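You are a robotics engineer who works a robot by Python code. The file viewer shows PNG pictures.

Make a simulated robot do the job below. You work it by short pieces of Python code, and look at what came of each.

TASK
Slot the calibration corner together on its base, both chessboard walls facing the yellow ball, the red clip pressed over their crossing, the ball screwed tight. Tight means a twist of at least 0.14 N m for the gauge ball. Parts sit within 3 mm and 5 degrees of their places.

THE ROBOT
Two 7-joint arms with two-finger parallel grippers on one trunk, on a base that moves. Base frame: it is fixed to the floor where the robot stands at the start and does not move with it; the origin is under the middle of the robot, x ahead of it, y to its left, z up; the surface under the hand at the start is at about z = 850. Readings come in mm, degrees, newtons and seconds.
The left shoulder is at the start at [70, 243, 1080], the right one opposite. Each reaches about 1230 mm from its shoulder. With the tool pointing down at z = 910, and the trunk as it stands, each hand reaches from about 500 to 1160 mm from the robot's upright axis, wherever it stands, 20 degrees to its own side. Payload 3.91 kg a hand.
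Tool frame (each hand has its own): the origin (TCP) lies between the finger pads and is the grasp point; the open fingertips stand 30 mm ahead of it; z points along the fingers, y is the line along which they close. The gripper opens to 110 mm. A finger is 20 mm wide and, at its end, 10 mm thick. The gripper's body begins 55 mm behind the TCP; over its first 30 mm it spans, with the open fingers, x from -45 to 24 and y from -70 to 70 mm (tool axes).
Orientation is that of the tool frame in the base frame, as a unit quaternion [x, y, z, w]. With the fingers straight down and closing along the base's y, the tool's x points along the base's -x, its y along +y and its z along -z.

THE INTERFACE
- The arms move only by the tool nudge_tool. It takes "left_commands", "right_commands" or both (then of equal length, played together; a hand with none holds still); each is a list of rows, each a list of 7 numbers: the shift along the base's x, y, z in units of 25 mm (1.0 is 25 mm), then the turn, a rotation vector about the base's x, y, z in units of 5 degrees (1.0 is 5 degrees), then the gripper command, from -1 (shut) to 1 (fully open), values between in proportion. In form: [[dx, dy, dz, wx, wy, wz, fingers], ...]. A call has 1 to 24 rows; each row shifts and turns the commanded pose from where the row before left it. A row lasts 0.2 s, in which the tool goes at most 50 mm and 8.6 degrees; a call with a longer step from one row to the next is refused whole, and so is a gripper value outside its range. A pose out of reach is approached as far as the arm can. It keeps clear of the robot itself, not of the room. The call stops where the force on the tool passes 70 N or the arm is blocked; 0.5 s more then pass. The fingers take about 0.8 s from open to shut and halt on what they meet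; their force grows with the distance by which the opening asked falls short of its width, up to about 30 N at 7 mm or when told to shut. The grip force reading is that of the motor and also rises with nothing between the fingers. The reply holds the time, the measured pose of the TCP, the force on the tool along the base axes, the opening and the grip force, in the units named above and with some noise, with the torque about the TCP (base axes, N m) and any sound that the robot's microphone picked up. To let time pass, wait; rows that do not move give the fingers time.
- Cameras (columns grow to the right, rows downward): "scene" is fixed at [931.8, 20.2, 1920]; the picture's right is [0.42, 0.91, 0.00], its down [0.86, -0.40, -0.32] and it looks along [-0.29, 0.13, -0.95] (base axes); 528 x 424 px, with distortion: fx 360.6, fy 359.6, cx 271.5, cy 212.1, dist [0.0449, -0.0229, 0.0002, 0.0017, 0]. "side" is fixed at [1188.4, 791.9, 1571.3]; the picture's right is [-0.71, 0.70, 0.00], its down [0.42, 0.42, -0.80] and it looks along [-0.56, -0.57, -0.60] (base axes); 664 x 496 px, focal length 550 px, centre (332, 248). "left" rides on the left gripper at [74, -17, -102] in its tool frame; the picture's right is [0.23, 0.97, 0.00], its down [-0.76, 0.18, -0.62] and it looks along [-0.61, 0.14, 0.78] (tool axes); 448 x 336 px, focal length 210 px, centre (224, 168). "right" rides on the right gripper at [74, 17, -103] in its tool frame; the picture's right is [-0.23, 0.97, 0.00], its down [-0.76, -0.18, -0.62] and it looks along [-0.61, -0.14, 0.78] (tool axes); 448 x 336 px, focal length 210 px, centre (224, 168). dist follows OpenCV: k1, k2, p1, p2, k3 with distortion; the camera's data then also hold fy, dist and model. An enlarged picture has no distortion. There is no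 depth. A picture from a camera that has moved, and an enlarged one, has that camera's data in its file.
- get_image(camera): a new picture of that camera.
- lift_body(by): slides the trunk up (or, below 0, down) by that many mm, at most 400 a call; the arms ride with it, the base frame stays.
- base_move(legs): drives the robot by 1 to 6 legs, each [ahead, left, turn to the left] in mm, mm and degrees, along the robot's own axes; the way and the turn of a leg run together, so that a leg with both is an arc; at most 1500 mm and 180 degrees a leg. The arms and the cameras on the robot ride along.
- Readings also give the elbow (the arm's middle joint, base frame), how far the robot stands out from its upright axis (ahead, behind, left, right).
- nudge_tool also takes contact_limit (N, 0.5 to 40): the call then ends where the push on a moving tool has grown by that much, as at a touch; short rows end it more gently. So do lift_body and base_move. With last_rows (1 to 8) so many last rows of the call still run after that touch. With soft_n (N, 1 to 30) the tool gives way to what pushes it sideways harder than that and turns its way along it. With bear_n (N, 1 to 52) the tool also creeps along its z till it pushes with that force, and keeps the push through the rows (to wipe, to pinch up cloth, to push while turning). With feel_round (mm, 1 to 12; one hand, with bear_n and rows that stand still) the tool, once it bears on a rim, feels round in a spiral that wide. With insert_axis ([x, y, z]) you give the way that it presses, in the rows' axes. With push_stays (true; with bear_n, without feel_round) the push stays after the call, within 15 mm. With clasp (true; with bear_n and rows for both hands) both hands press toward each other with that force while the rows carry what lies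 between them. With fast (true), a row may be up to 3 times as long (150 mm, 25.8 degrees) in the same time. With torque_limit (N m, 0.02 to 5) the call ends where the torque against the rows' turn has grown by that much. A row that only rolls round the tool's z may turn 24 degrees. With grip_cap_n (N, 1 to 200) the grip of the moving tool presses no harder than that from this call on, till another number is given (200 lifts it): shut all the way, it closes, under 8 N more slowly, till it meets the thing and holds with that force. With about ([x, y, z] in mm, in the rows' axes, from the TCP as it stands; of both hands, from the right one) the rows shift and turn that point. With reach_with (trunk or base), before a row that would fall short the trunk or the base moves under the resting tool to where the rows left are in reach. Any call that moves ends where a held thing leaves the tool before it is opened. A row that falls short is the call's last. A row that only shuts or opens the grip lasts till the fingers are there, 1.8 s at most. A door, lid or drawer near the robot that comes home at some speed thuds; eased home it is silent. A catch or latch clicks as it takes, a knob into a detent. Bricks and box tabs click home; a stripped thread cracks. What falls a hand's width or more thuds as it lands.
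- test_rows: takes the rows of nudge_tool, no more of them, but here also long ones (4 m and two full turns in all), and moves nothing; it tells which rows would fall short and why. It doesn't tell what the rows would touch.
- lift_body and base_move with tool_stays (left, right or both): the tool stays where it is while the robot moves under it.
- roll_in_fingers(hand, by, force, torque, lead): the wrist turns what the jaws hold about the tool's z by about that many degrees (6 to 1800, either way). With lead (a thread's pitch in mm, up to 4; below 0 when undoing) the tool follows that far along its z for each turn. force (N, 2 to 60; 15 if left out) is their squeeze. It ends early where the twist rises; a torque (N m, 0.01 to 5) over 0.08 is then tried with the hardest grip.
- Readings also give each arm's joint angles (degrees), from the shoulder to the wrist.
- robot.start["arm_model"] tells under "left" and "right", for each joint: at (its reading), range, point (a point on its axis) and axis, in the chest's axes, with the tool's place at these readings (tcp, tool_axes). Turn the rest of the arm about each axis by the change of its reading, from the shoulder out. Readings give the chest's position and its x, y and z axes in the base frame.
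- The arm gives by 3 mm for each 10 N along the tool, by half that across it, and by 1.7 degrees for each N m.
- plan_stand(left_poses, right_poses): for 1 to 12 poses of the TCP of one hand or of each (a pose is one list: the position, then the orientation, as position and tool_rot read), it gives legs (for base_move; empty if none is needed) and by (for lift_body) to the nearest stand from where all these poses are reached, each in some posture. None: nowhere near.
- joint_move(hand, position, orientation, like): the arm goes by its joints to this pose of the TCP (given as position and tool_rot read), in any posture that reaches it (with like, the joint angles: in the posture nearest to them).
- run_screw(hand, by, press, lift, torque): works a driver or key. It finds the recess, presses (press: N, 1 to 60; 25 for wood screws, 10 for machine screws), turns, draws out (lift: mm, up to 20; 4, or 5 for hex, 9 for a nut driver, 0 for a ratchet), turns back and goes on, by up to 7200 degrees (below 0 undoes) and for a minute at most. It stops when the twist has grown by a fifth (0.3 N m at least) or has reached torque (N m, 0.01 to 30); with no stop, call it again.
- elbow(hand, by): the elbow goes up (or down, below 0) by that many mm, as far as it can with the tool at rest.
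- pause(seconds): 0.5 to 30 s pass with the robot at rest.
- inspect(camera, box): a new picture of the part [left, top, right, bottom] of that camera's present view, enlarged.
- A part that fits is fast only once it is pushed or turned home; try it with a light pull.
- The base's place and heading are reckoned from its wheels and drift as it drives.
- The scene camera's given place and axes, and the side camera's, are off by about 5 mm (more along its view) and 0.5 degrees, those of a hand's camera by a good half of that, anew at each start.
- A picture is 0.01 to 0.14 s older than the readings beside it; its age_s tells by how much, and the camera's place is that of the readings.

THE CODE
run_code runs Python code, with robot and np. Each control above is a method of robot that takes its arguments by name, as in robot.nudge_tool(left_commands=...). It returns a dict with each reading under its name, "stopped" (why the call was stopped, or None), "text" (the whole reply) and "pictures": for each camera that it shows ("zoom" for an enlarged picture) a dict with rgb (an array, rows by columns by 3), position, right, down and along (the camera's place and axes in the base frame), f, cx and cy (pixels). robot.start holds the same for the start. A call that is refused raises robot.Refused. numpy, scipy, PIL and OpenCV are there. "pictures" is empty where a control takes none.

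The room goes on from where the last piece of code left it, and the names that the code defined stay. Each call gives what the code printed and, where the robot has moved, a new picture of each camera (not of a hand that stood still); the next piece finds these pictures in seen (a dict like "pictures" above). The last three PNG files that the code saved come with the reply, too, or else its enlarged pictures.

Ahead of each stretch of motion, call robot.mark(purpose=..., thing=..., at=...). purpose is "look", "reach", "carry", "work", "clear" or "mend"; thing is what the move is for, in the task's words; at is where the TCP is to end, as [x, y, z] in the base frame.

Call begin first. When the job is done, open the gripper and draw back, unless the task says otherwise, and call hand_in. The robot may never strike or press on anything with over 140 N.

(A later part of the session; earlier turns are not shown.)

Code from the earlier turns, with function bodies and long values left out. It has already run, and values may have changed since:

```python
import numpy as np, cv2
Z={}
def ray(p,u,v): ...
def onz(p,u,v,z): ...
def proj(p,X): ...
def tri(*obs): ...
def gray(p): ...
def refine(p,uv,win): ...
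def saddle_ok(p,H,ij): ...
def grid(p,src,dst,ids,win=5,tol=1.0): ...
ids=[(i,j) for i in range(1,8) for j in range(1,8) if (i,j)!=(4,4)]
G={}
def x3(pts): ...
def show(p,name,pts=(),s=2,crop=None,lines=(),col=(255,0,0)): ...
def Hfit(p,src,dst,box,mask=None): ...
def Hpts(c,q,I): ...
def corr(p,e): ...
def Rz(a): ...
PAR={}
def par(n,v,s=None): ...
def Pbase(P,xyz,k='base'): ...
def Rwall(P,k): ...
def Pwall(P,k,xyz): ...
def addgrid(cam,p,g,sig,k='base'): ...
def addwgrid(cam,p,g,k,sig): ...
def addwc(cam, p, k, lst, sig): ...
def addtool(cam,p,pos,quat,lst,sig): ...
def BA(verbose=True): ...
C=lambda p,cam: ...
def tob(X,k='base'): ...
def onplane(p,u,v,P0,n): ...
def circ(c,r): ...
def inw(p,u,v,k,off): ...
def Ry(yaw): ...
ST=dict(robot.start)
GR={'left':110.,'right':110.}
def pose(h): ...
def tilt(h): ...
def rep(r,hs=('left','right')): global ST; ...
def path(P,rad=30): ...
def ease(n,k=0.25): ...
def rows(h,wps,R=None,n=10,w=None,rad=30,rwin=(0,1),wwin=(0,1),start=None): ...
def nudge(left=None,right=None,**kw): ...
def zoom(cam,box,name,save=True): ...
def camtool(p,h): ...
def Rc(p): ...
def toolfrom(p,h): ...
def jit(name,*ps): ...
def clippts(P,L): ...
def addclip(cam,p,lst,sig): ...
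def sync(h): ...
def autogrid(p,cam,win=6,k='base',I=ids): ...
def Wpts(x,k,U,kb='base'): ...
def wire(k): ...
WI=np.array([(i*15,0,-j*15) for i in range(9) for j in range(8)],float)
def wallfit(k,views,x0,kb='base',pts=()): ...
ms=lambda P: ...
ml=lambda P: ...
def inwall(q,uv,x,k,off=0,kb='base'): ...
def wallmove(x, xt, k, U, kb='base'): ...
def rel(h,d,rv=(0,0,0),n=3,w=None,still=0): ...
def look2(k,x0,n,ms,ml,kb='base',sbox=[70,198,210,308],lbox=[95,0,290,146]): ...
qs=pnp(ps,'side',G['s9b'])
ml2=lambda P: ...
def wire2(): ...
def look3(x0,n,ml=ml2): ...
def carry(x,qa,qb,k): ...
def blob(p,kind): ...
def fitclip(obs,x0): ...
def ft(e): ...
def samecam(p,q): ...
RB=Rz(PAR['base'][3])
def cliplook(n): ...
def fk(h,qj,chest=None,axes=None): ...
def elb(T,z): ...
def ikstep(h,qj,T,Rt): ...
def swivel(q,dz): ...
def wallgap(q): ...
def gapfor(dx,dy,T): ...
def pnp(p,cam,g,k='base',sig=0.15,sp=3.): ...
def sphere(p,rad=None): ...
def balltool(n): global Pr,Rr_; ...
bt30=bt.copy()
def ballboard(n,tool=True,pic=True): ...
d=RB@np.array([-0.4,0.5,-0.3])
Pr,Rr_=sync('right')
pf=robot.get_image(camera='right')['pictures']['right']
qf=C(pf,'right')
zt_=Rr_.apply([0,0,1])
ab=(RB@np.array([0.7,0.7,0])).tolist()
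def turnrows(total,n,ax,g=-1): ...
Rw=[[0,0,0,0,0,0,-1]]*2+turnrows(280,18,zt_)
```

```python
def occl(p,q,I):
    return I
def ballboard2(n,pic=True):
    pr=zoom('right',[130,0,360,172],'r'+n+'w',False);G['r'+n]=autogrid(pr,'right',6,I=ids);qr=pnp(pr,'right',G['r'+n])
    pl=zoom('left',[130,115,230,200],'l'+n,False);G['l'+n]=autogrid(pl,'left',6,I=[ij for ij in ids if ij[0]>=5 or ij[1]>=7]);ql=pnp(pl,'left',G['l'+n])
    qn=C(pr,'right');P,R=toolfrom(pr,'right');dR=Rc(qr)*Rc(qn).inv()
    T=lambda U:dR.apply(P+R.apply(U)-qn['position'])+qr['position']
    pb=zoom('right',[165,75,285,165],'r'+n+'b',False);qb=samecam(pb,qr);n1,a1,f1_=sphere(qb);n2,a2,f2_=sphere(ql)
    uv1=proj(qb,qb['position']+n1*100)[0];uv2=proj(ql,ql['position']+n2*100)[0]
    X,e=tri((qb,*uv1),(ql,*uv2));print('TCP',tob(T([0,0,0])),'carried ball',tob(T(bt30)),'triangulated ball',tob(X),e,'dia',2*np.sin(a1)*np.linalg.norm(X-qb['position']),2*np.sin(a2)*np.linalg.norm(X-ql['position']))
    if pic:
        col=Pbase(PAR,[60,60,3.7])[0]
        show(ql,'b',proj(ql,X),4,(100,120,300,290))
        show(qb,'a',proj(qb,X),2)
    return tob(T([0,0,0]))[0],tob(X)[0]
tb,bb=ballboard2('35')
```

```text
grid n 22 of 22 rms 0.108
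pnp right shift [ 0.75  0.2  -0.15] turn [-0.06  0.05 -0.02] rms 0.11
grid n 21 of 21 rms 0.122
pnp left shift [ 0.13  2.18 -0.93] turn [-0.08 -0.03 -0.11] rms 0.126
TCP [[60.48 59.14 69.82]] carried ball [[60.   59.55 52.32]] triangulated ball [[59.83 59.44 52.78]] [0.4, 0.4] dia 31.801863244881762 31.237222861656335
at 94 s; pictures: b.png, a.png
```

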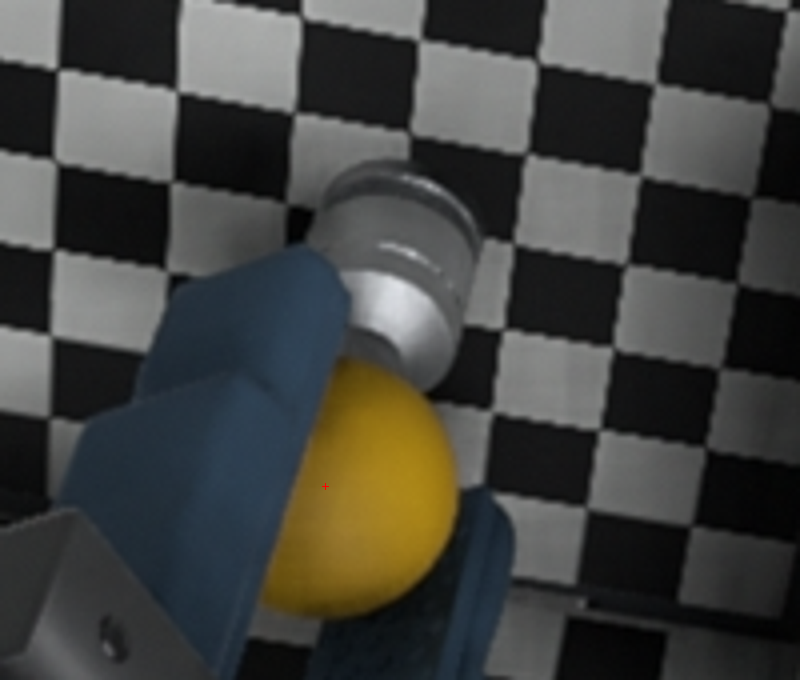

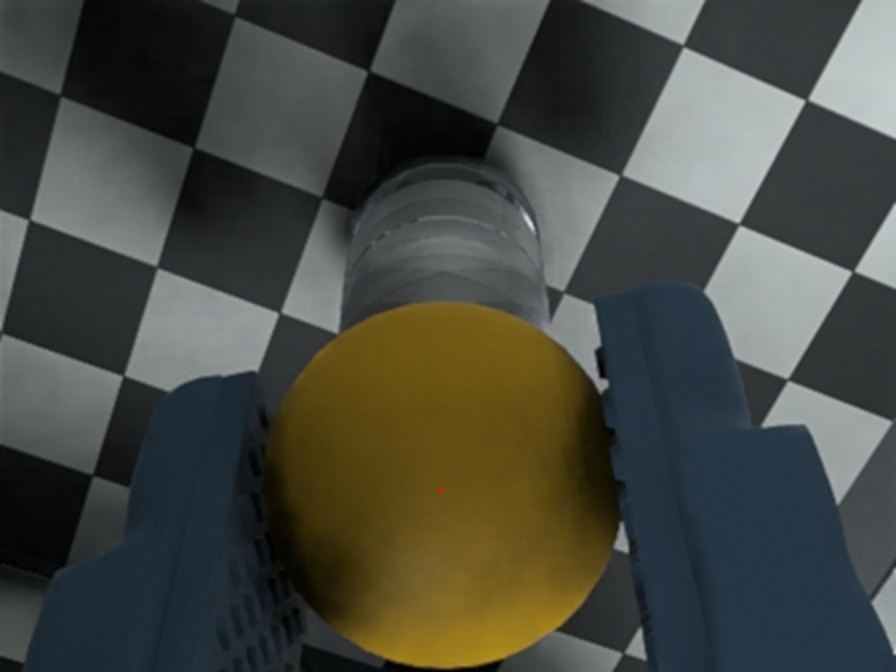

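```python
r=nudge(right=[[-0.7/25,-0.6/25,0,0,0,0,-1]])
r=rep(robot.roll_in_fingers(hand='right',by=720,force=15,lead=1.25),['right'])
GR['right']=ST['right_grip_width']
tb,bb=ballboard2('36')
```

```text
t 94.9 stopped: None
right [836.7 -38.2 938.1] rpy [-0.25  0.07 84.  ] F [-0.9, -0.1, 5.3] T [-0.07, -0.04, 0.02] w 30.0 gf 29.6 elbow [444.4, -272.9, 1353.8] q [125.7, 21.9, -143.9, 84.7, -48.7, 61.0, 131.7]
["right joints allow a turn about the tool's z of: [40.0, -310.0]", 'stops so far: 2']
t 144.3 stopped: None
right [837.5 -38.7 936.5] rpy [ 0.03 -0.49 83.51] F [-0.3, 0.4, 0.3] T [0.0, 0.0, 0.02] w 47.7 gf 0.1 elbow [465.4, -385.2, 1121.4] q [95.3, 36.5, -92.0, 84.7, -86.2, 90.8, 144.7]
['stops so far: 2', 'fingers rolled: 720.0', 'strokes: 5']
grid n 18 of 18 rms 0.1
pnp right shift [ 1.19  0.58 -0.8 ] turn [0.01 0.16 0.1 ] rms 0.105
grid n 22 of 22 rms 0.128
pnp left shift [-0.1   0.56 -0.36] turn [-0.08  0.12 -0.15] rms 0.13
TCP [[59.87 60.1  66.89]] carried ball [[59.52 60.46 49.39]] triangulated ball [[59.65 59.76 50.32]] [0.3, 0.3] dia 31.257153565561335 31.564060740877192
at 144 s; pictures: scene, right, side, b.png, a.png
```

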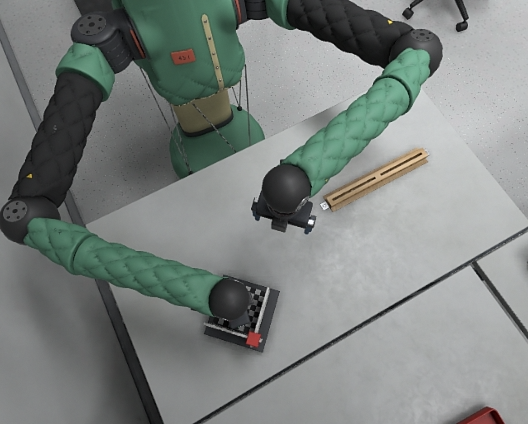

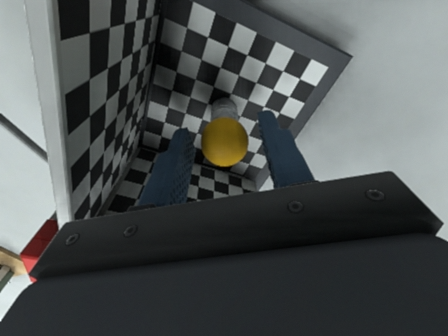

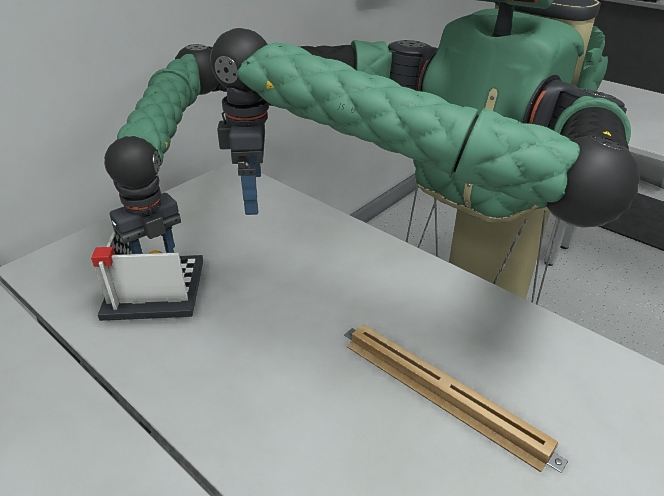

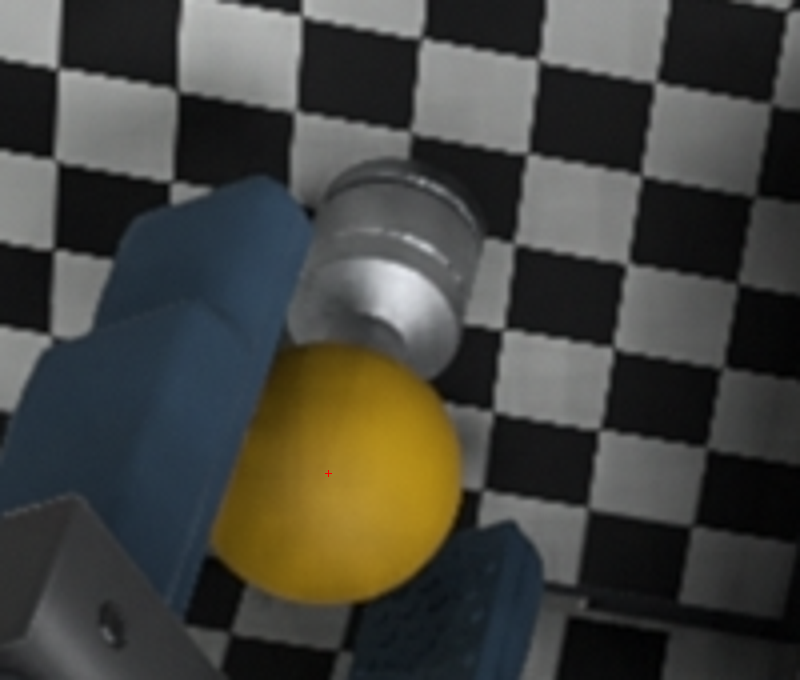

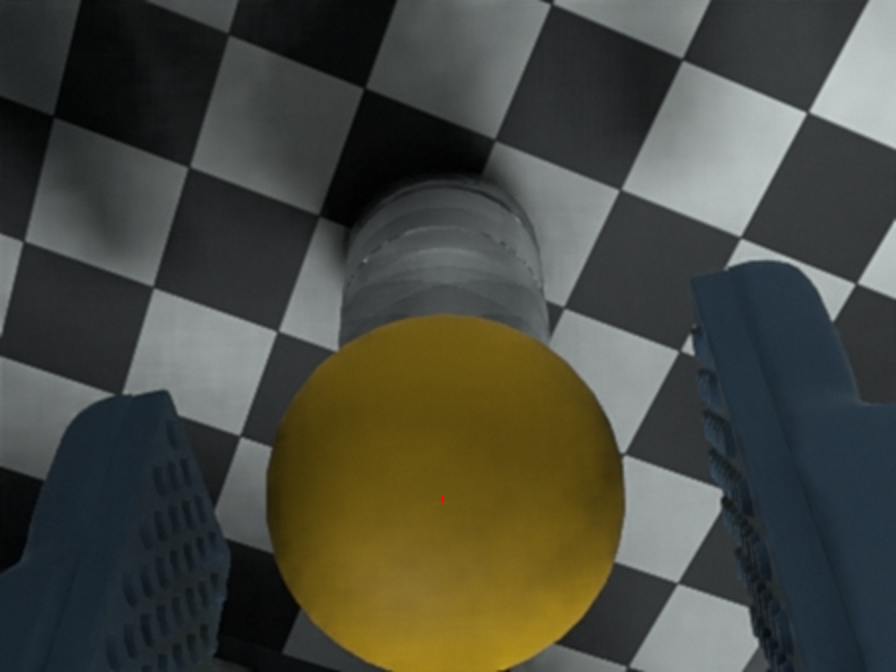

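```python
r=rep(robot.roll_in_fingers(hand='right',by=720,force=15,lead=1.25),['right'])
GR['right']=ST['right_grip_width']
tb,bb=ballboard2('37')
```

```text
t 195.5 stopped: it turns too hard, or the strokes slip, at about 0.41 N m
right [836.9 -40.3 935.6] rpy [ -0.38   0.28 -80.51] F [0.3, 0.4, -0.2] T [0.0, 0.0, -0.02] w 47.3 gf 0.1 elbow [470.5, -381.6, 1066.7] q [87.3, 36.0, -79.8, 84.6, -93.1, 98.1, -51.3]
['stops so far: 2', 'fingers rolled: 463.0', 'strokes: 6', 'stopped: it turns too hard, or the strokes slip, at about 0.41 N m']
grid n 22 of 22 rms 0.063
pnp right shift [-0.56  0.05 -0.74] turn [-0.06 -0.07 -0.  ] rms 0.066
grid n 20 of 20 rms 0.13
pnp left shift [ 0.19  0.97 -0.49] turn [-0.13  0.14 -0.19] rms 0.132
TCP [[59.93 60.67 66.67]] carried ball [[60.59 60.39 49.18]] triangulated ball [[60.54 59.38 50.08]] [0.1, 0.1] dia 31.512123642103372 31.698672953310066
at 196 s; pictures: scene, right, side, b.png, a.png
```

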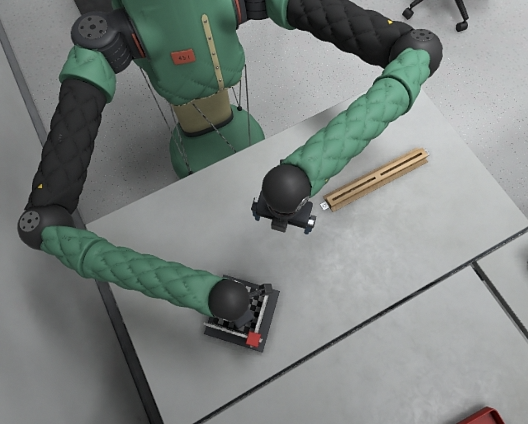

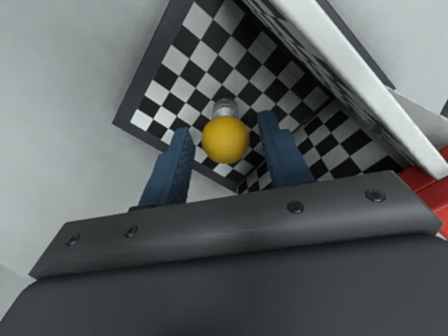

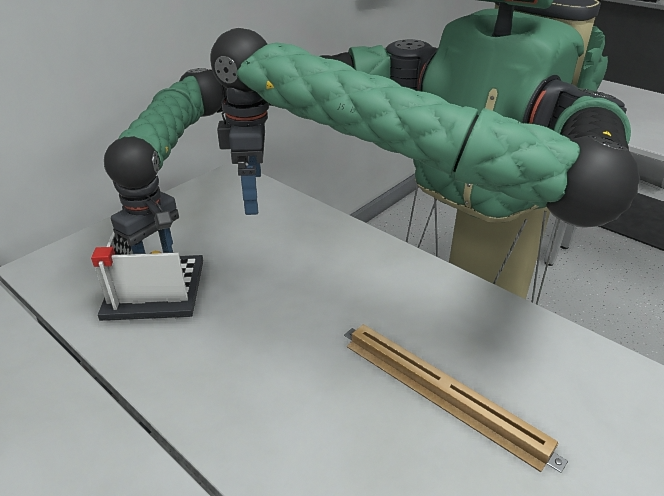

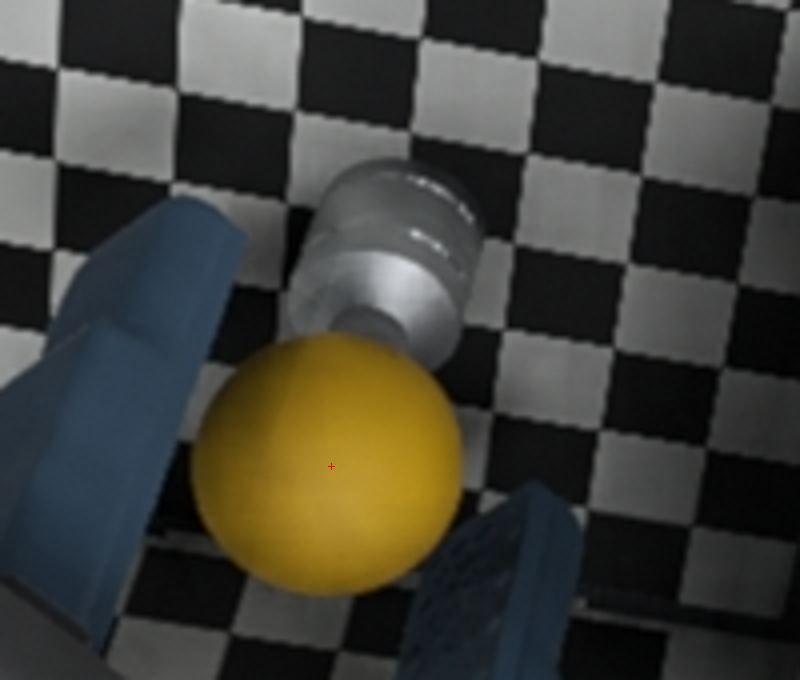

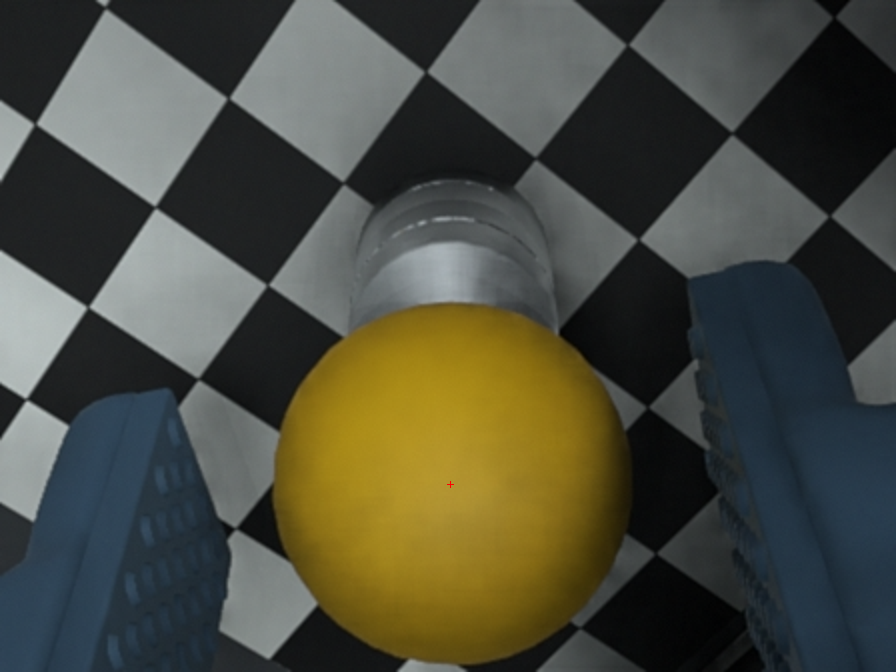

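```python
Pr,Rr_=sync('right');end=np.array([745,-105,1075.])
robot.mark(purpose='clear',thing='yellow ball and calibration corner',at=end.tolist())
Rw=rows('right',[Pr+[0,0,125],end],None,10,w=110,rad=45,wwin=(0.45,1))
print(robot.test_rows(right_commands=Rw)['text'])
r=nudge(right=Rw);print('gap',wallgap(np.array(ST['right_joint angles'])))
pl=zoom('left',[130,115,250,215],'l38',False);G['l38']=autogrid(pl,'left',6,I=[ij for ij in ids if ij[0]>=5 or ij[1]>=6 or ij[1]<=2]);ql=pnp(pl,'left',G['l38'])
pc=zoom('scene',[195,265,295,360],'c38',False);G['c38']=autogrid(pc,'scene',4);qc=pnp(pc,'scene',G['c38'])
ps=zoom('side',[80,205,215,325],'s38',False);q=samecam(ps,qs)
n1=sphere(qc)[0];n2=sphere(ql)[0]
X,e=tri((qc,*proj(qc,qc['position']+n1*100)[0]),(ql,*proj(ql,ql['position']+n2*100)[0]));print('ball',tob(X),e)
x1n=np.array([-3.85,0,106.7,0,0,0]);x2n=np.array([0,-4.1,106.7,0,0,0])
cl=Pbase(PAR,[(-7+a*15,-7.2+b*15,119.2) for a,b in[(-1,-1),(-1,1),(1,1),(1,-1),(-1,-1)]])
show(q,'a',[],1.7,lines=[proj(q,Wpts(x2n,'w2',l)) for l in wire2()]+[proj(q,Wpts(x1n,'w1',l)) for l in wire('w1')]+[proj(q,cl)])
show(qc,'b',proj(qc,Pbase(PAR,[60,60,48.5])),2,lines=[proj(qc,Wpts(x2n,'w2',wire('w2')[0])),proj(qc,Wpts(x1n,'w1',wire('w1')[0])),proj(qc,cl)])
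show(ql,'c',proj(ql,Wpts(x1n,'w1',WI)),3)
```

```text
every row is in reach
t 198.0 stopped: None
right [ 745.1 -103.  1071.7] rpy [ -0.34  -0.13 -80.51] F [-0.2, 0.0, 0.3] T [0.02, -0.03, -0.01] w 110.1 gf 0.0 elbow [407.1, -457.0, 1148.3] q [99.0, 46.1, -81.7, 96.5, -82.3, 103.8, -47.7]
["right joints allow a turn about the tool's z of: [220.0, -120.0]", 'stops so far: 2']
gap 148.98853947420378
grid n 31 of 31 rms 0.123
pnp left shift [-1.12  0.54 -0.81] turn [-0.11 -0.01 -0.08] rms 0.122
grid n 34 of 34 rms 0.074
pnp scene shift [-0.02 -0.    0.06] turn [-0.  0.  0.] rms 0.077
ball [[-1.22  5.28 -5.02]] [62.8, 62.8]
at 198 s; pictures: scene, right, side, a.png, b.png, c.png
```

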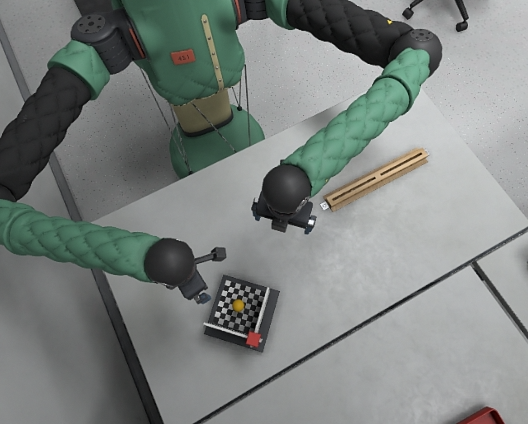

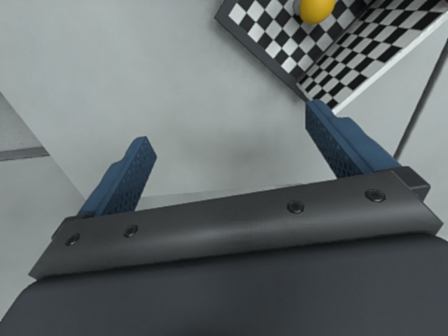

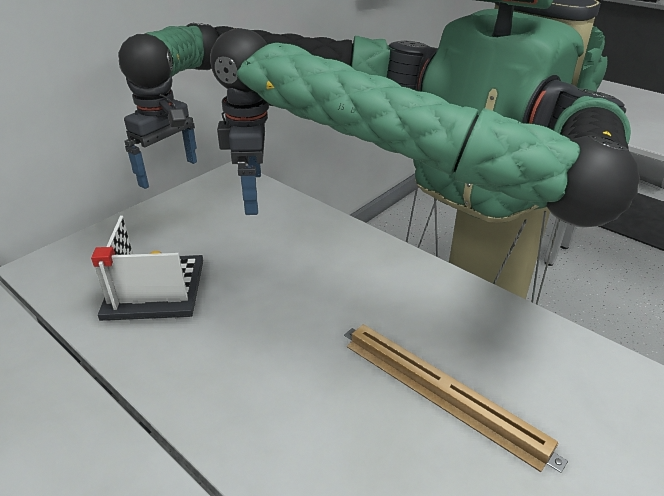

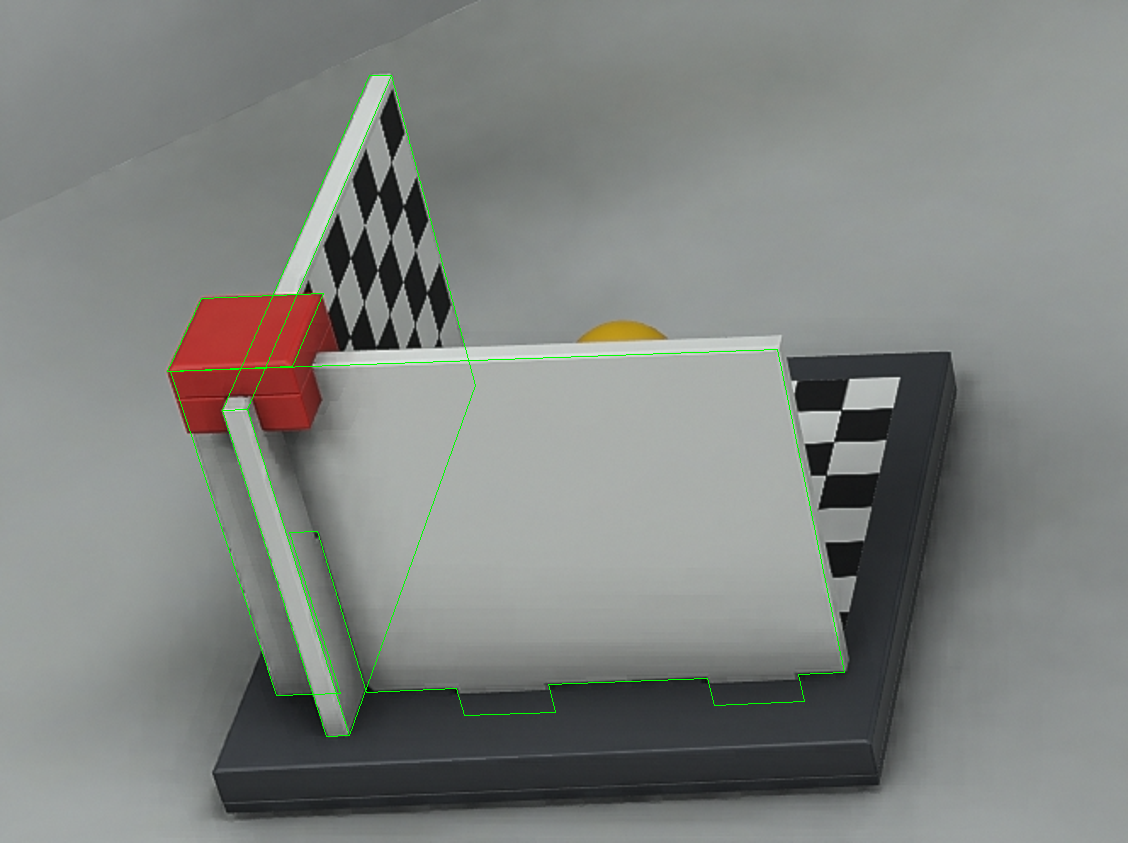

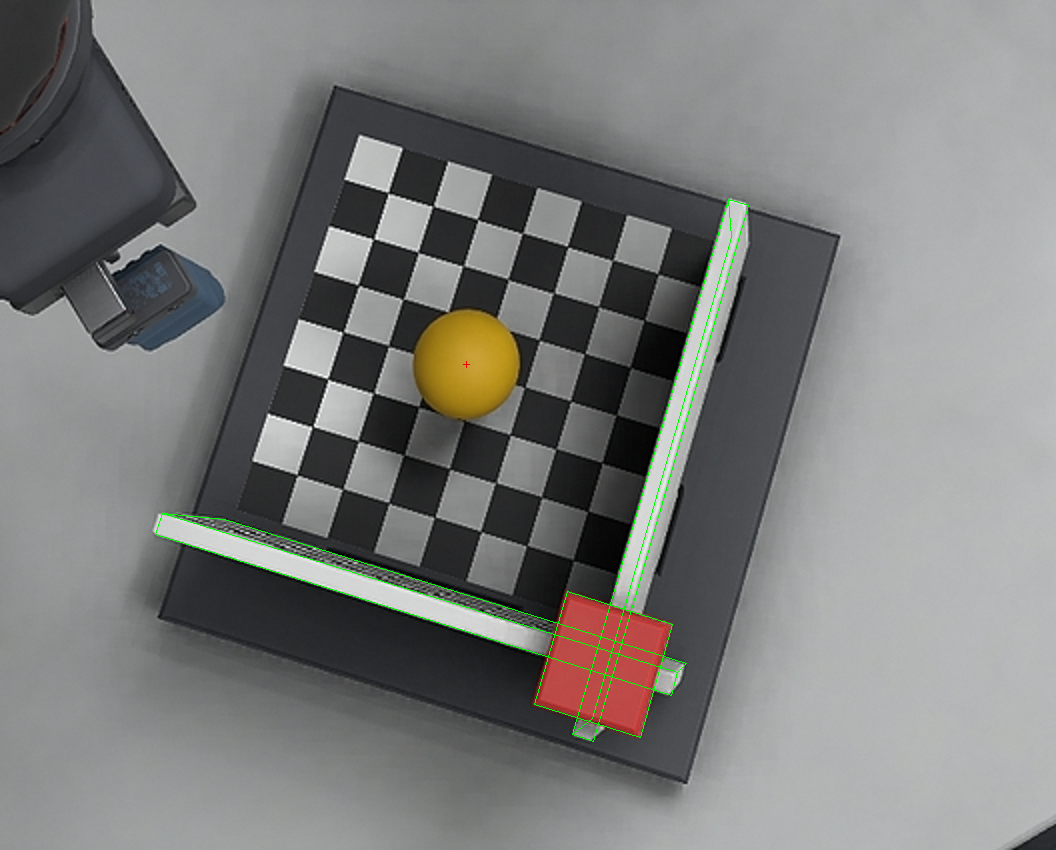

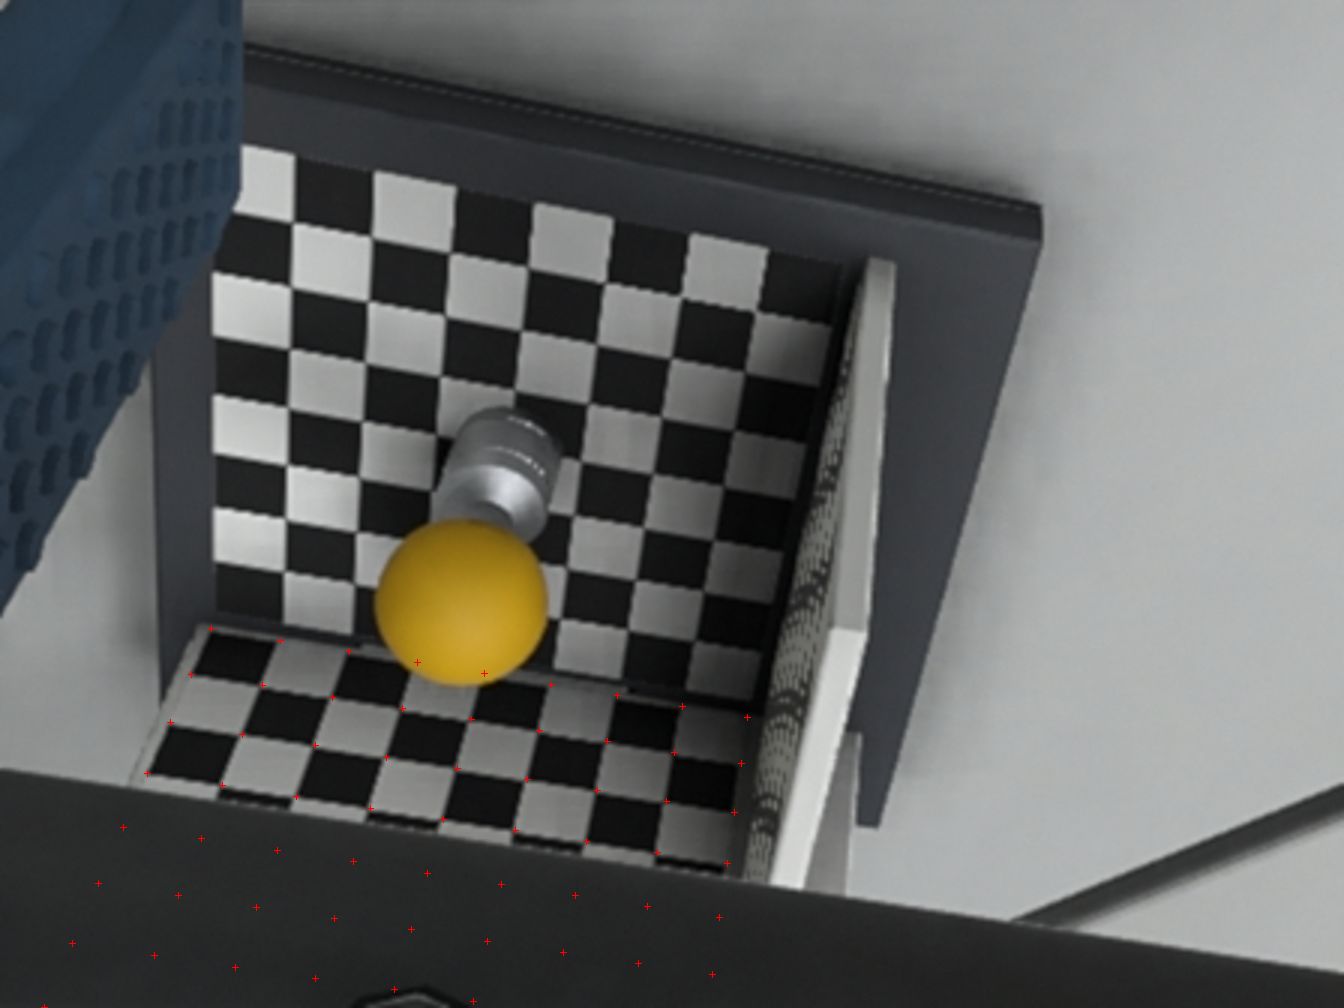

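Request:
hand_in()

```text
Handed in.
```

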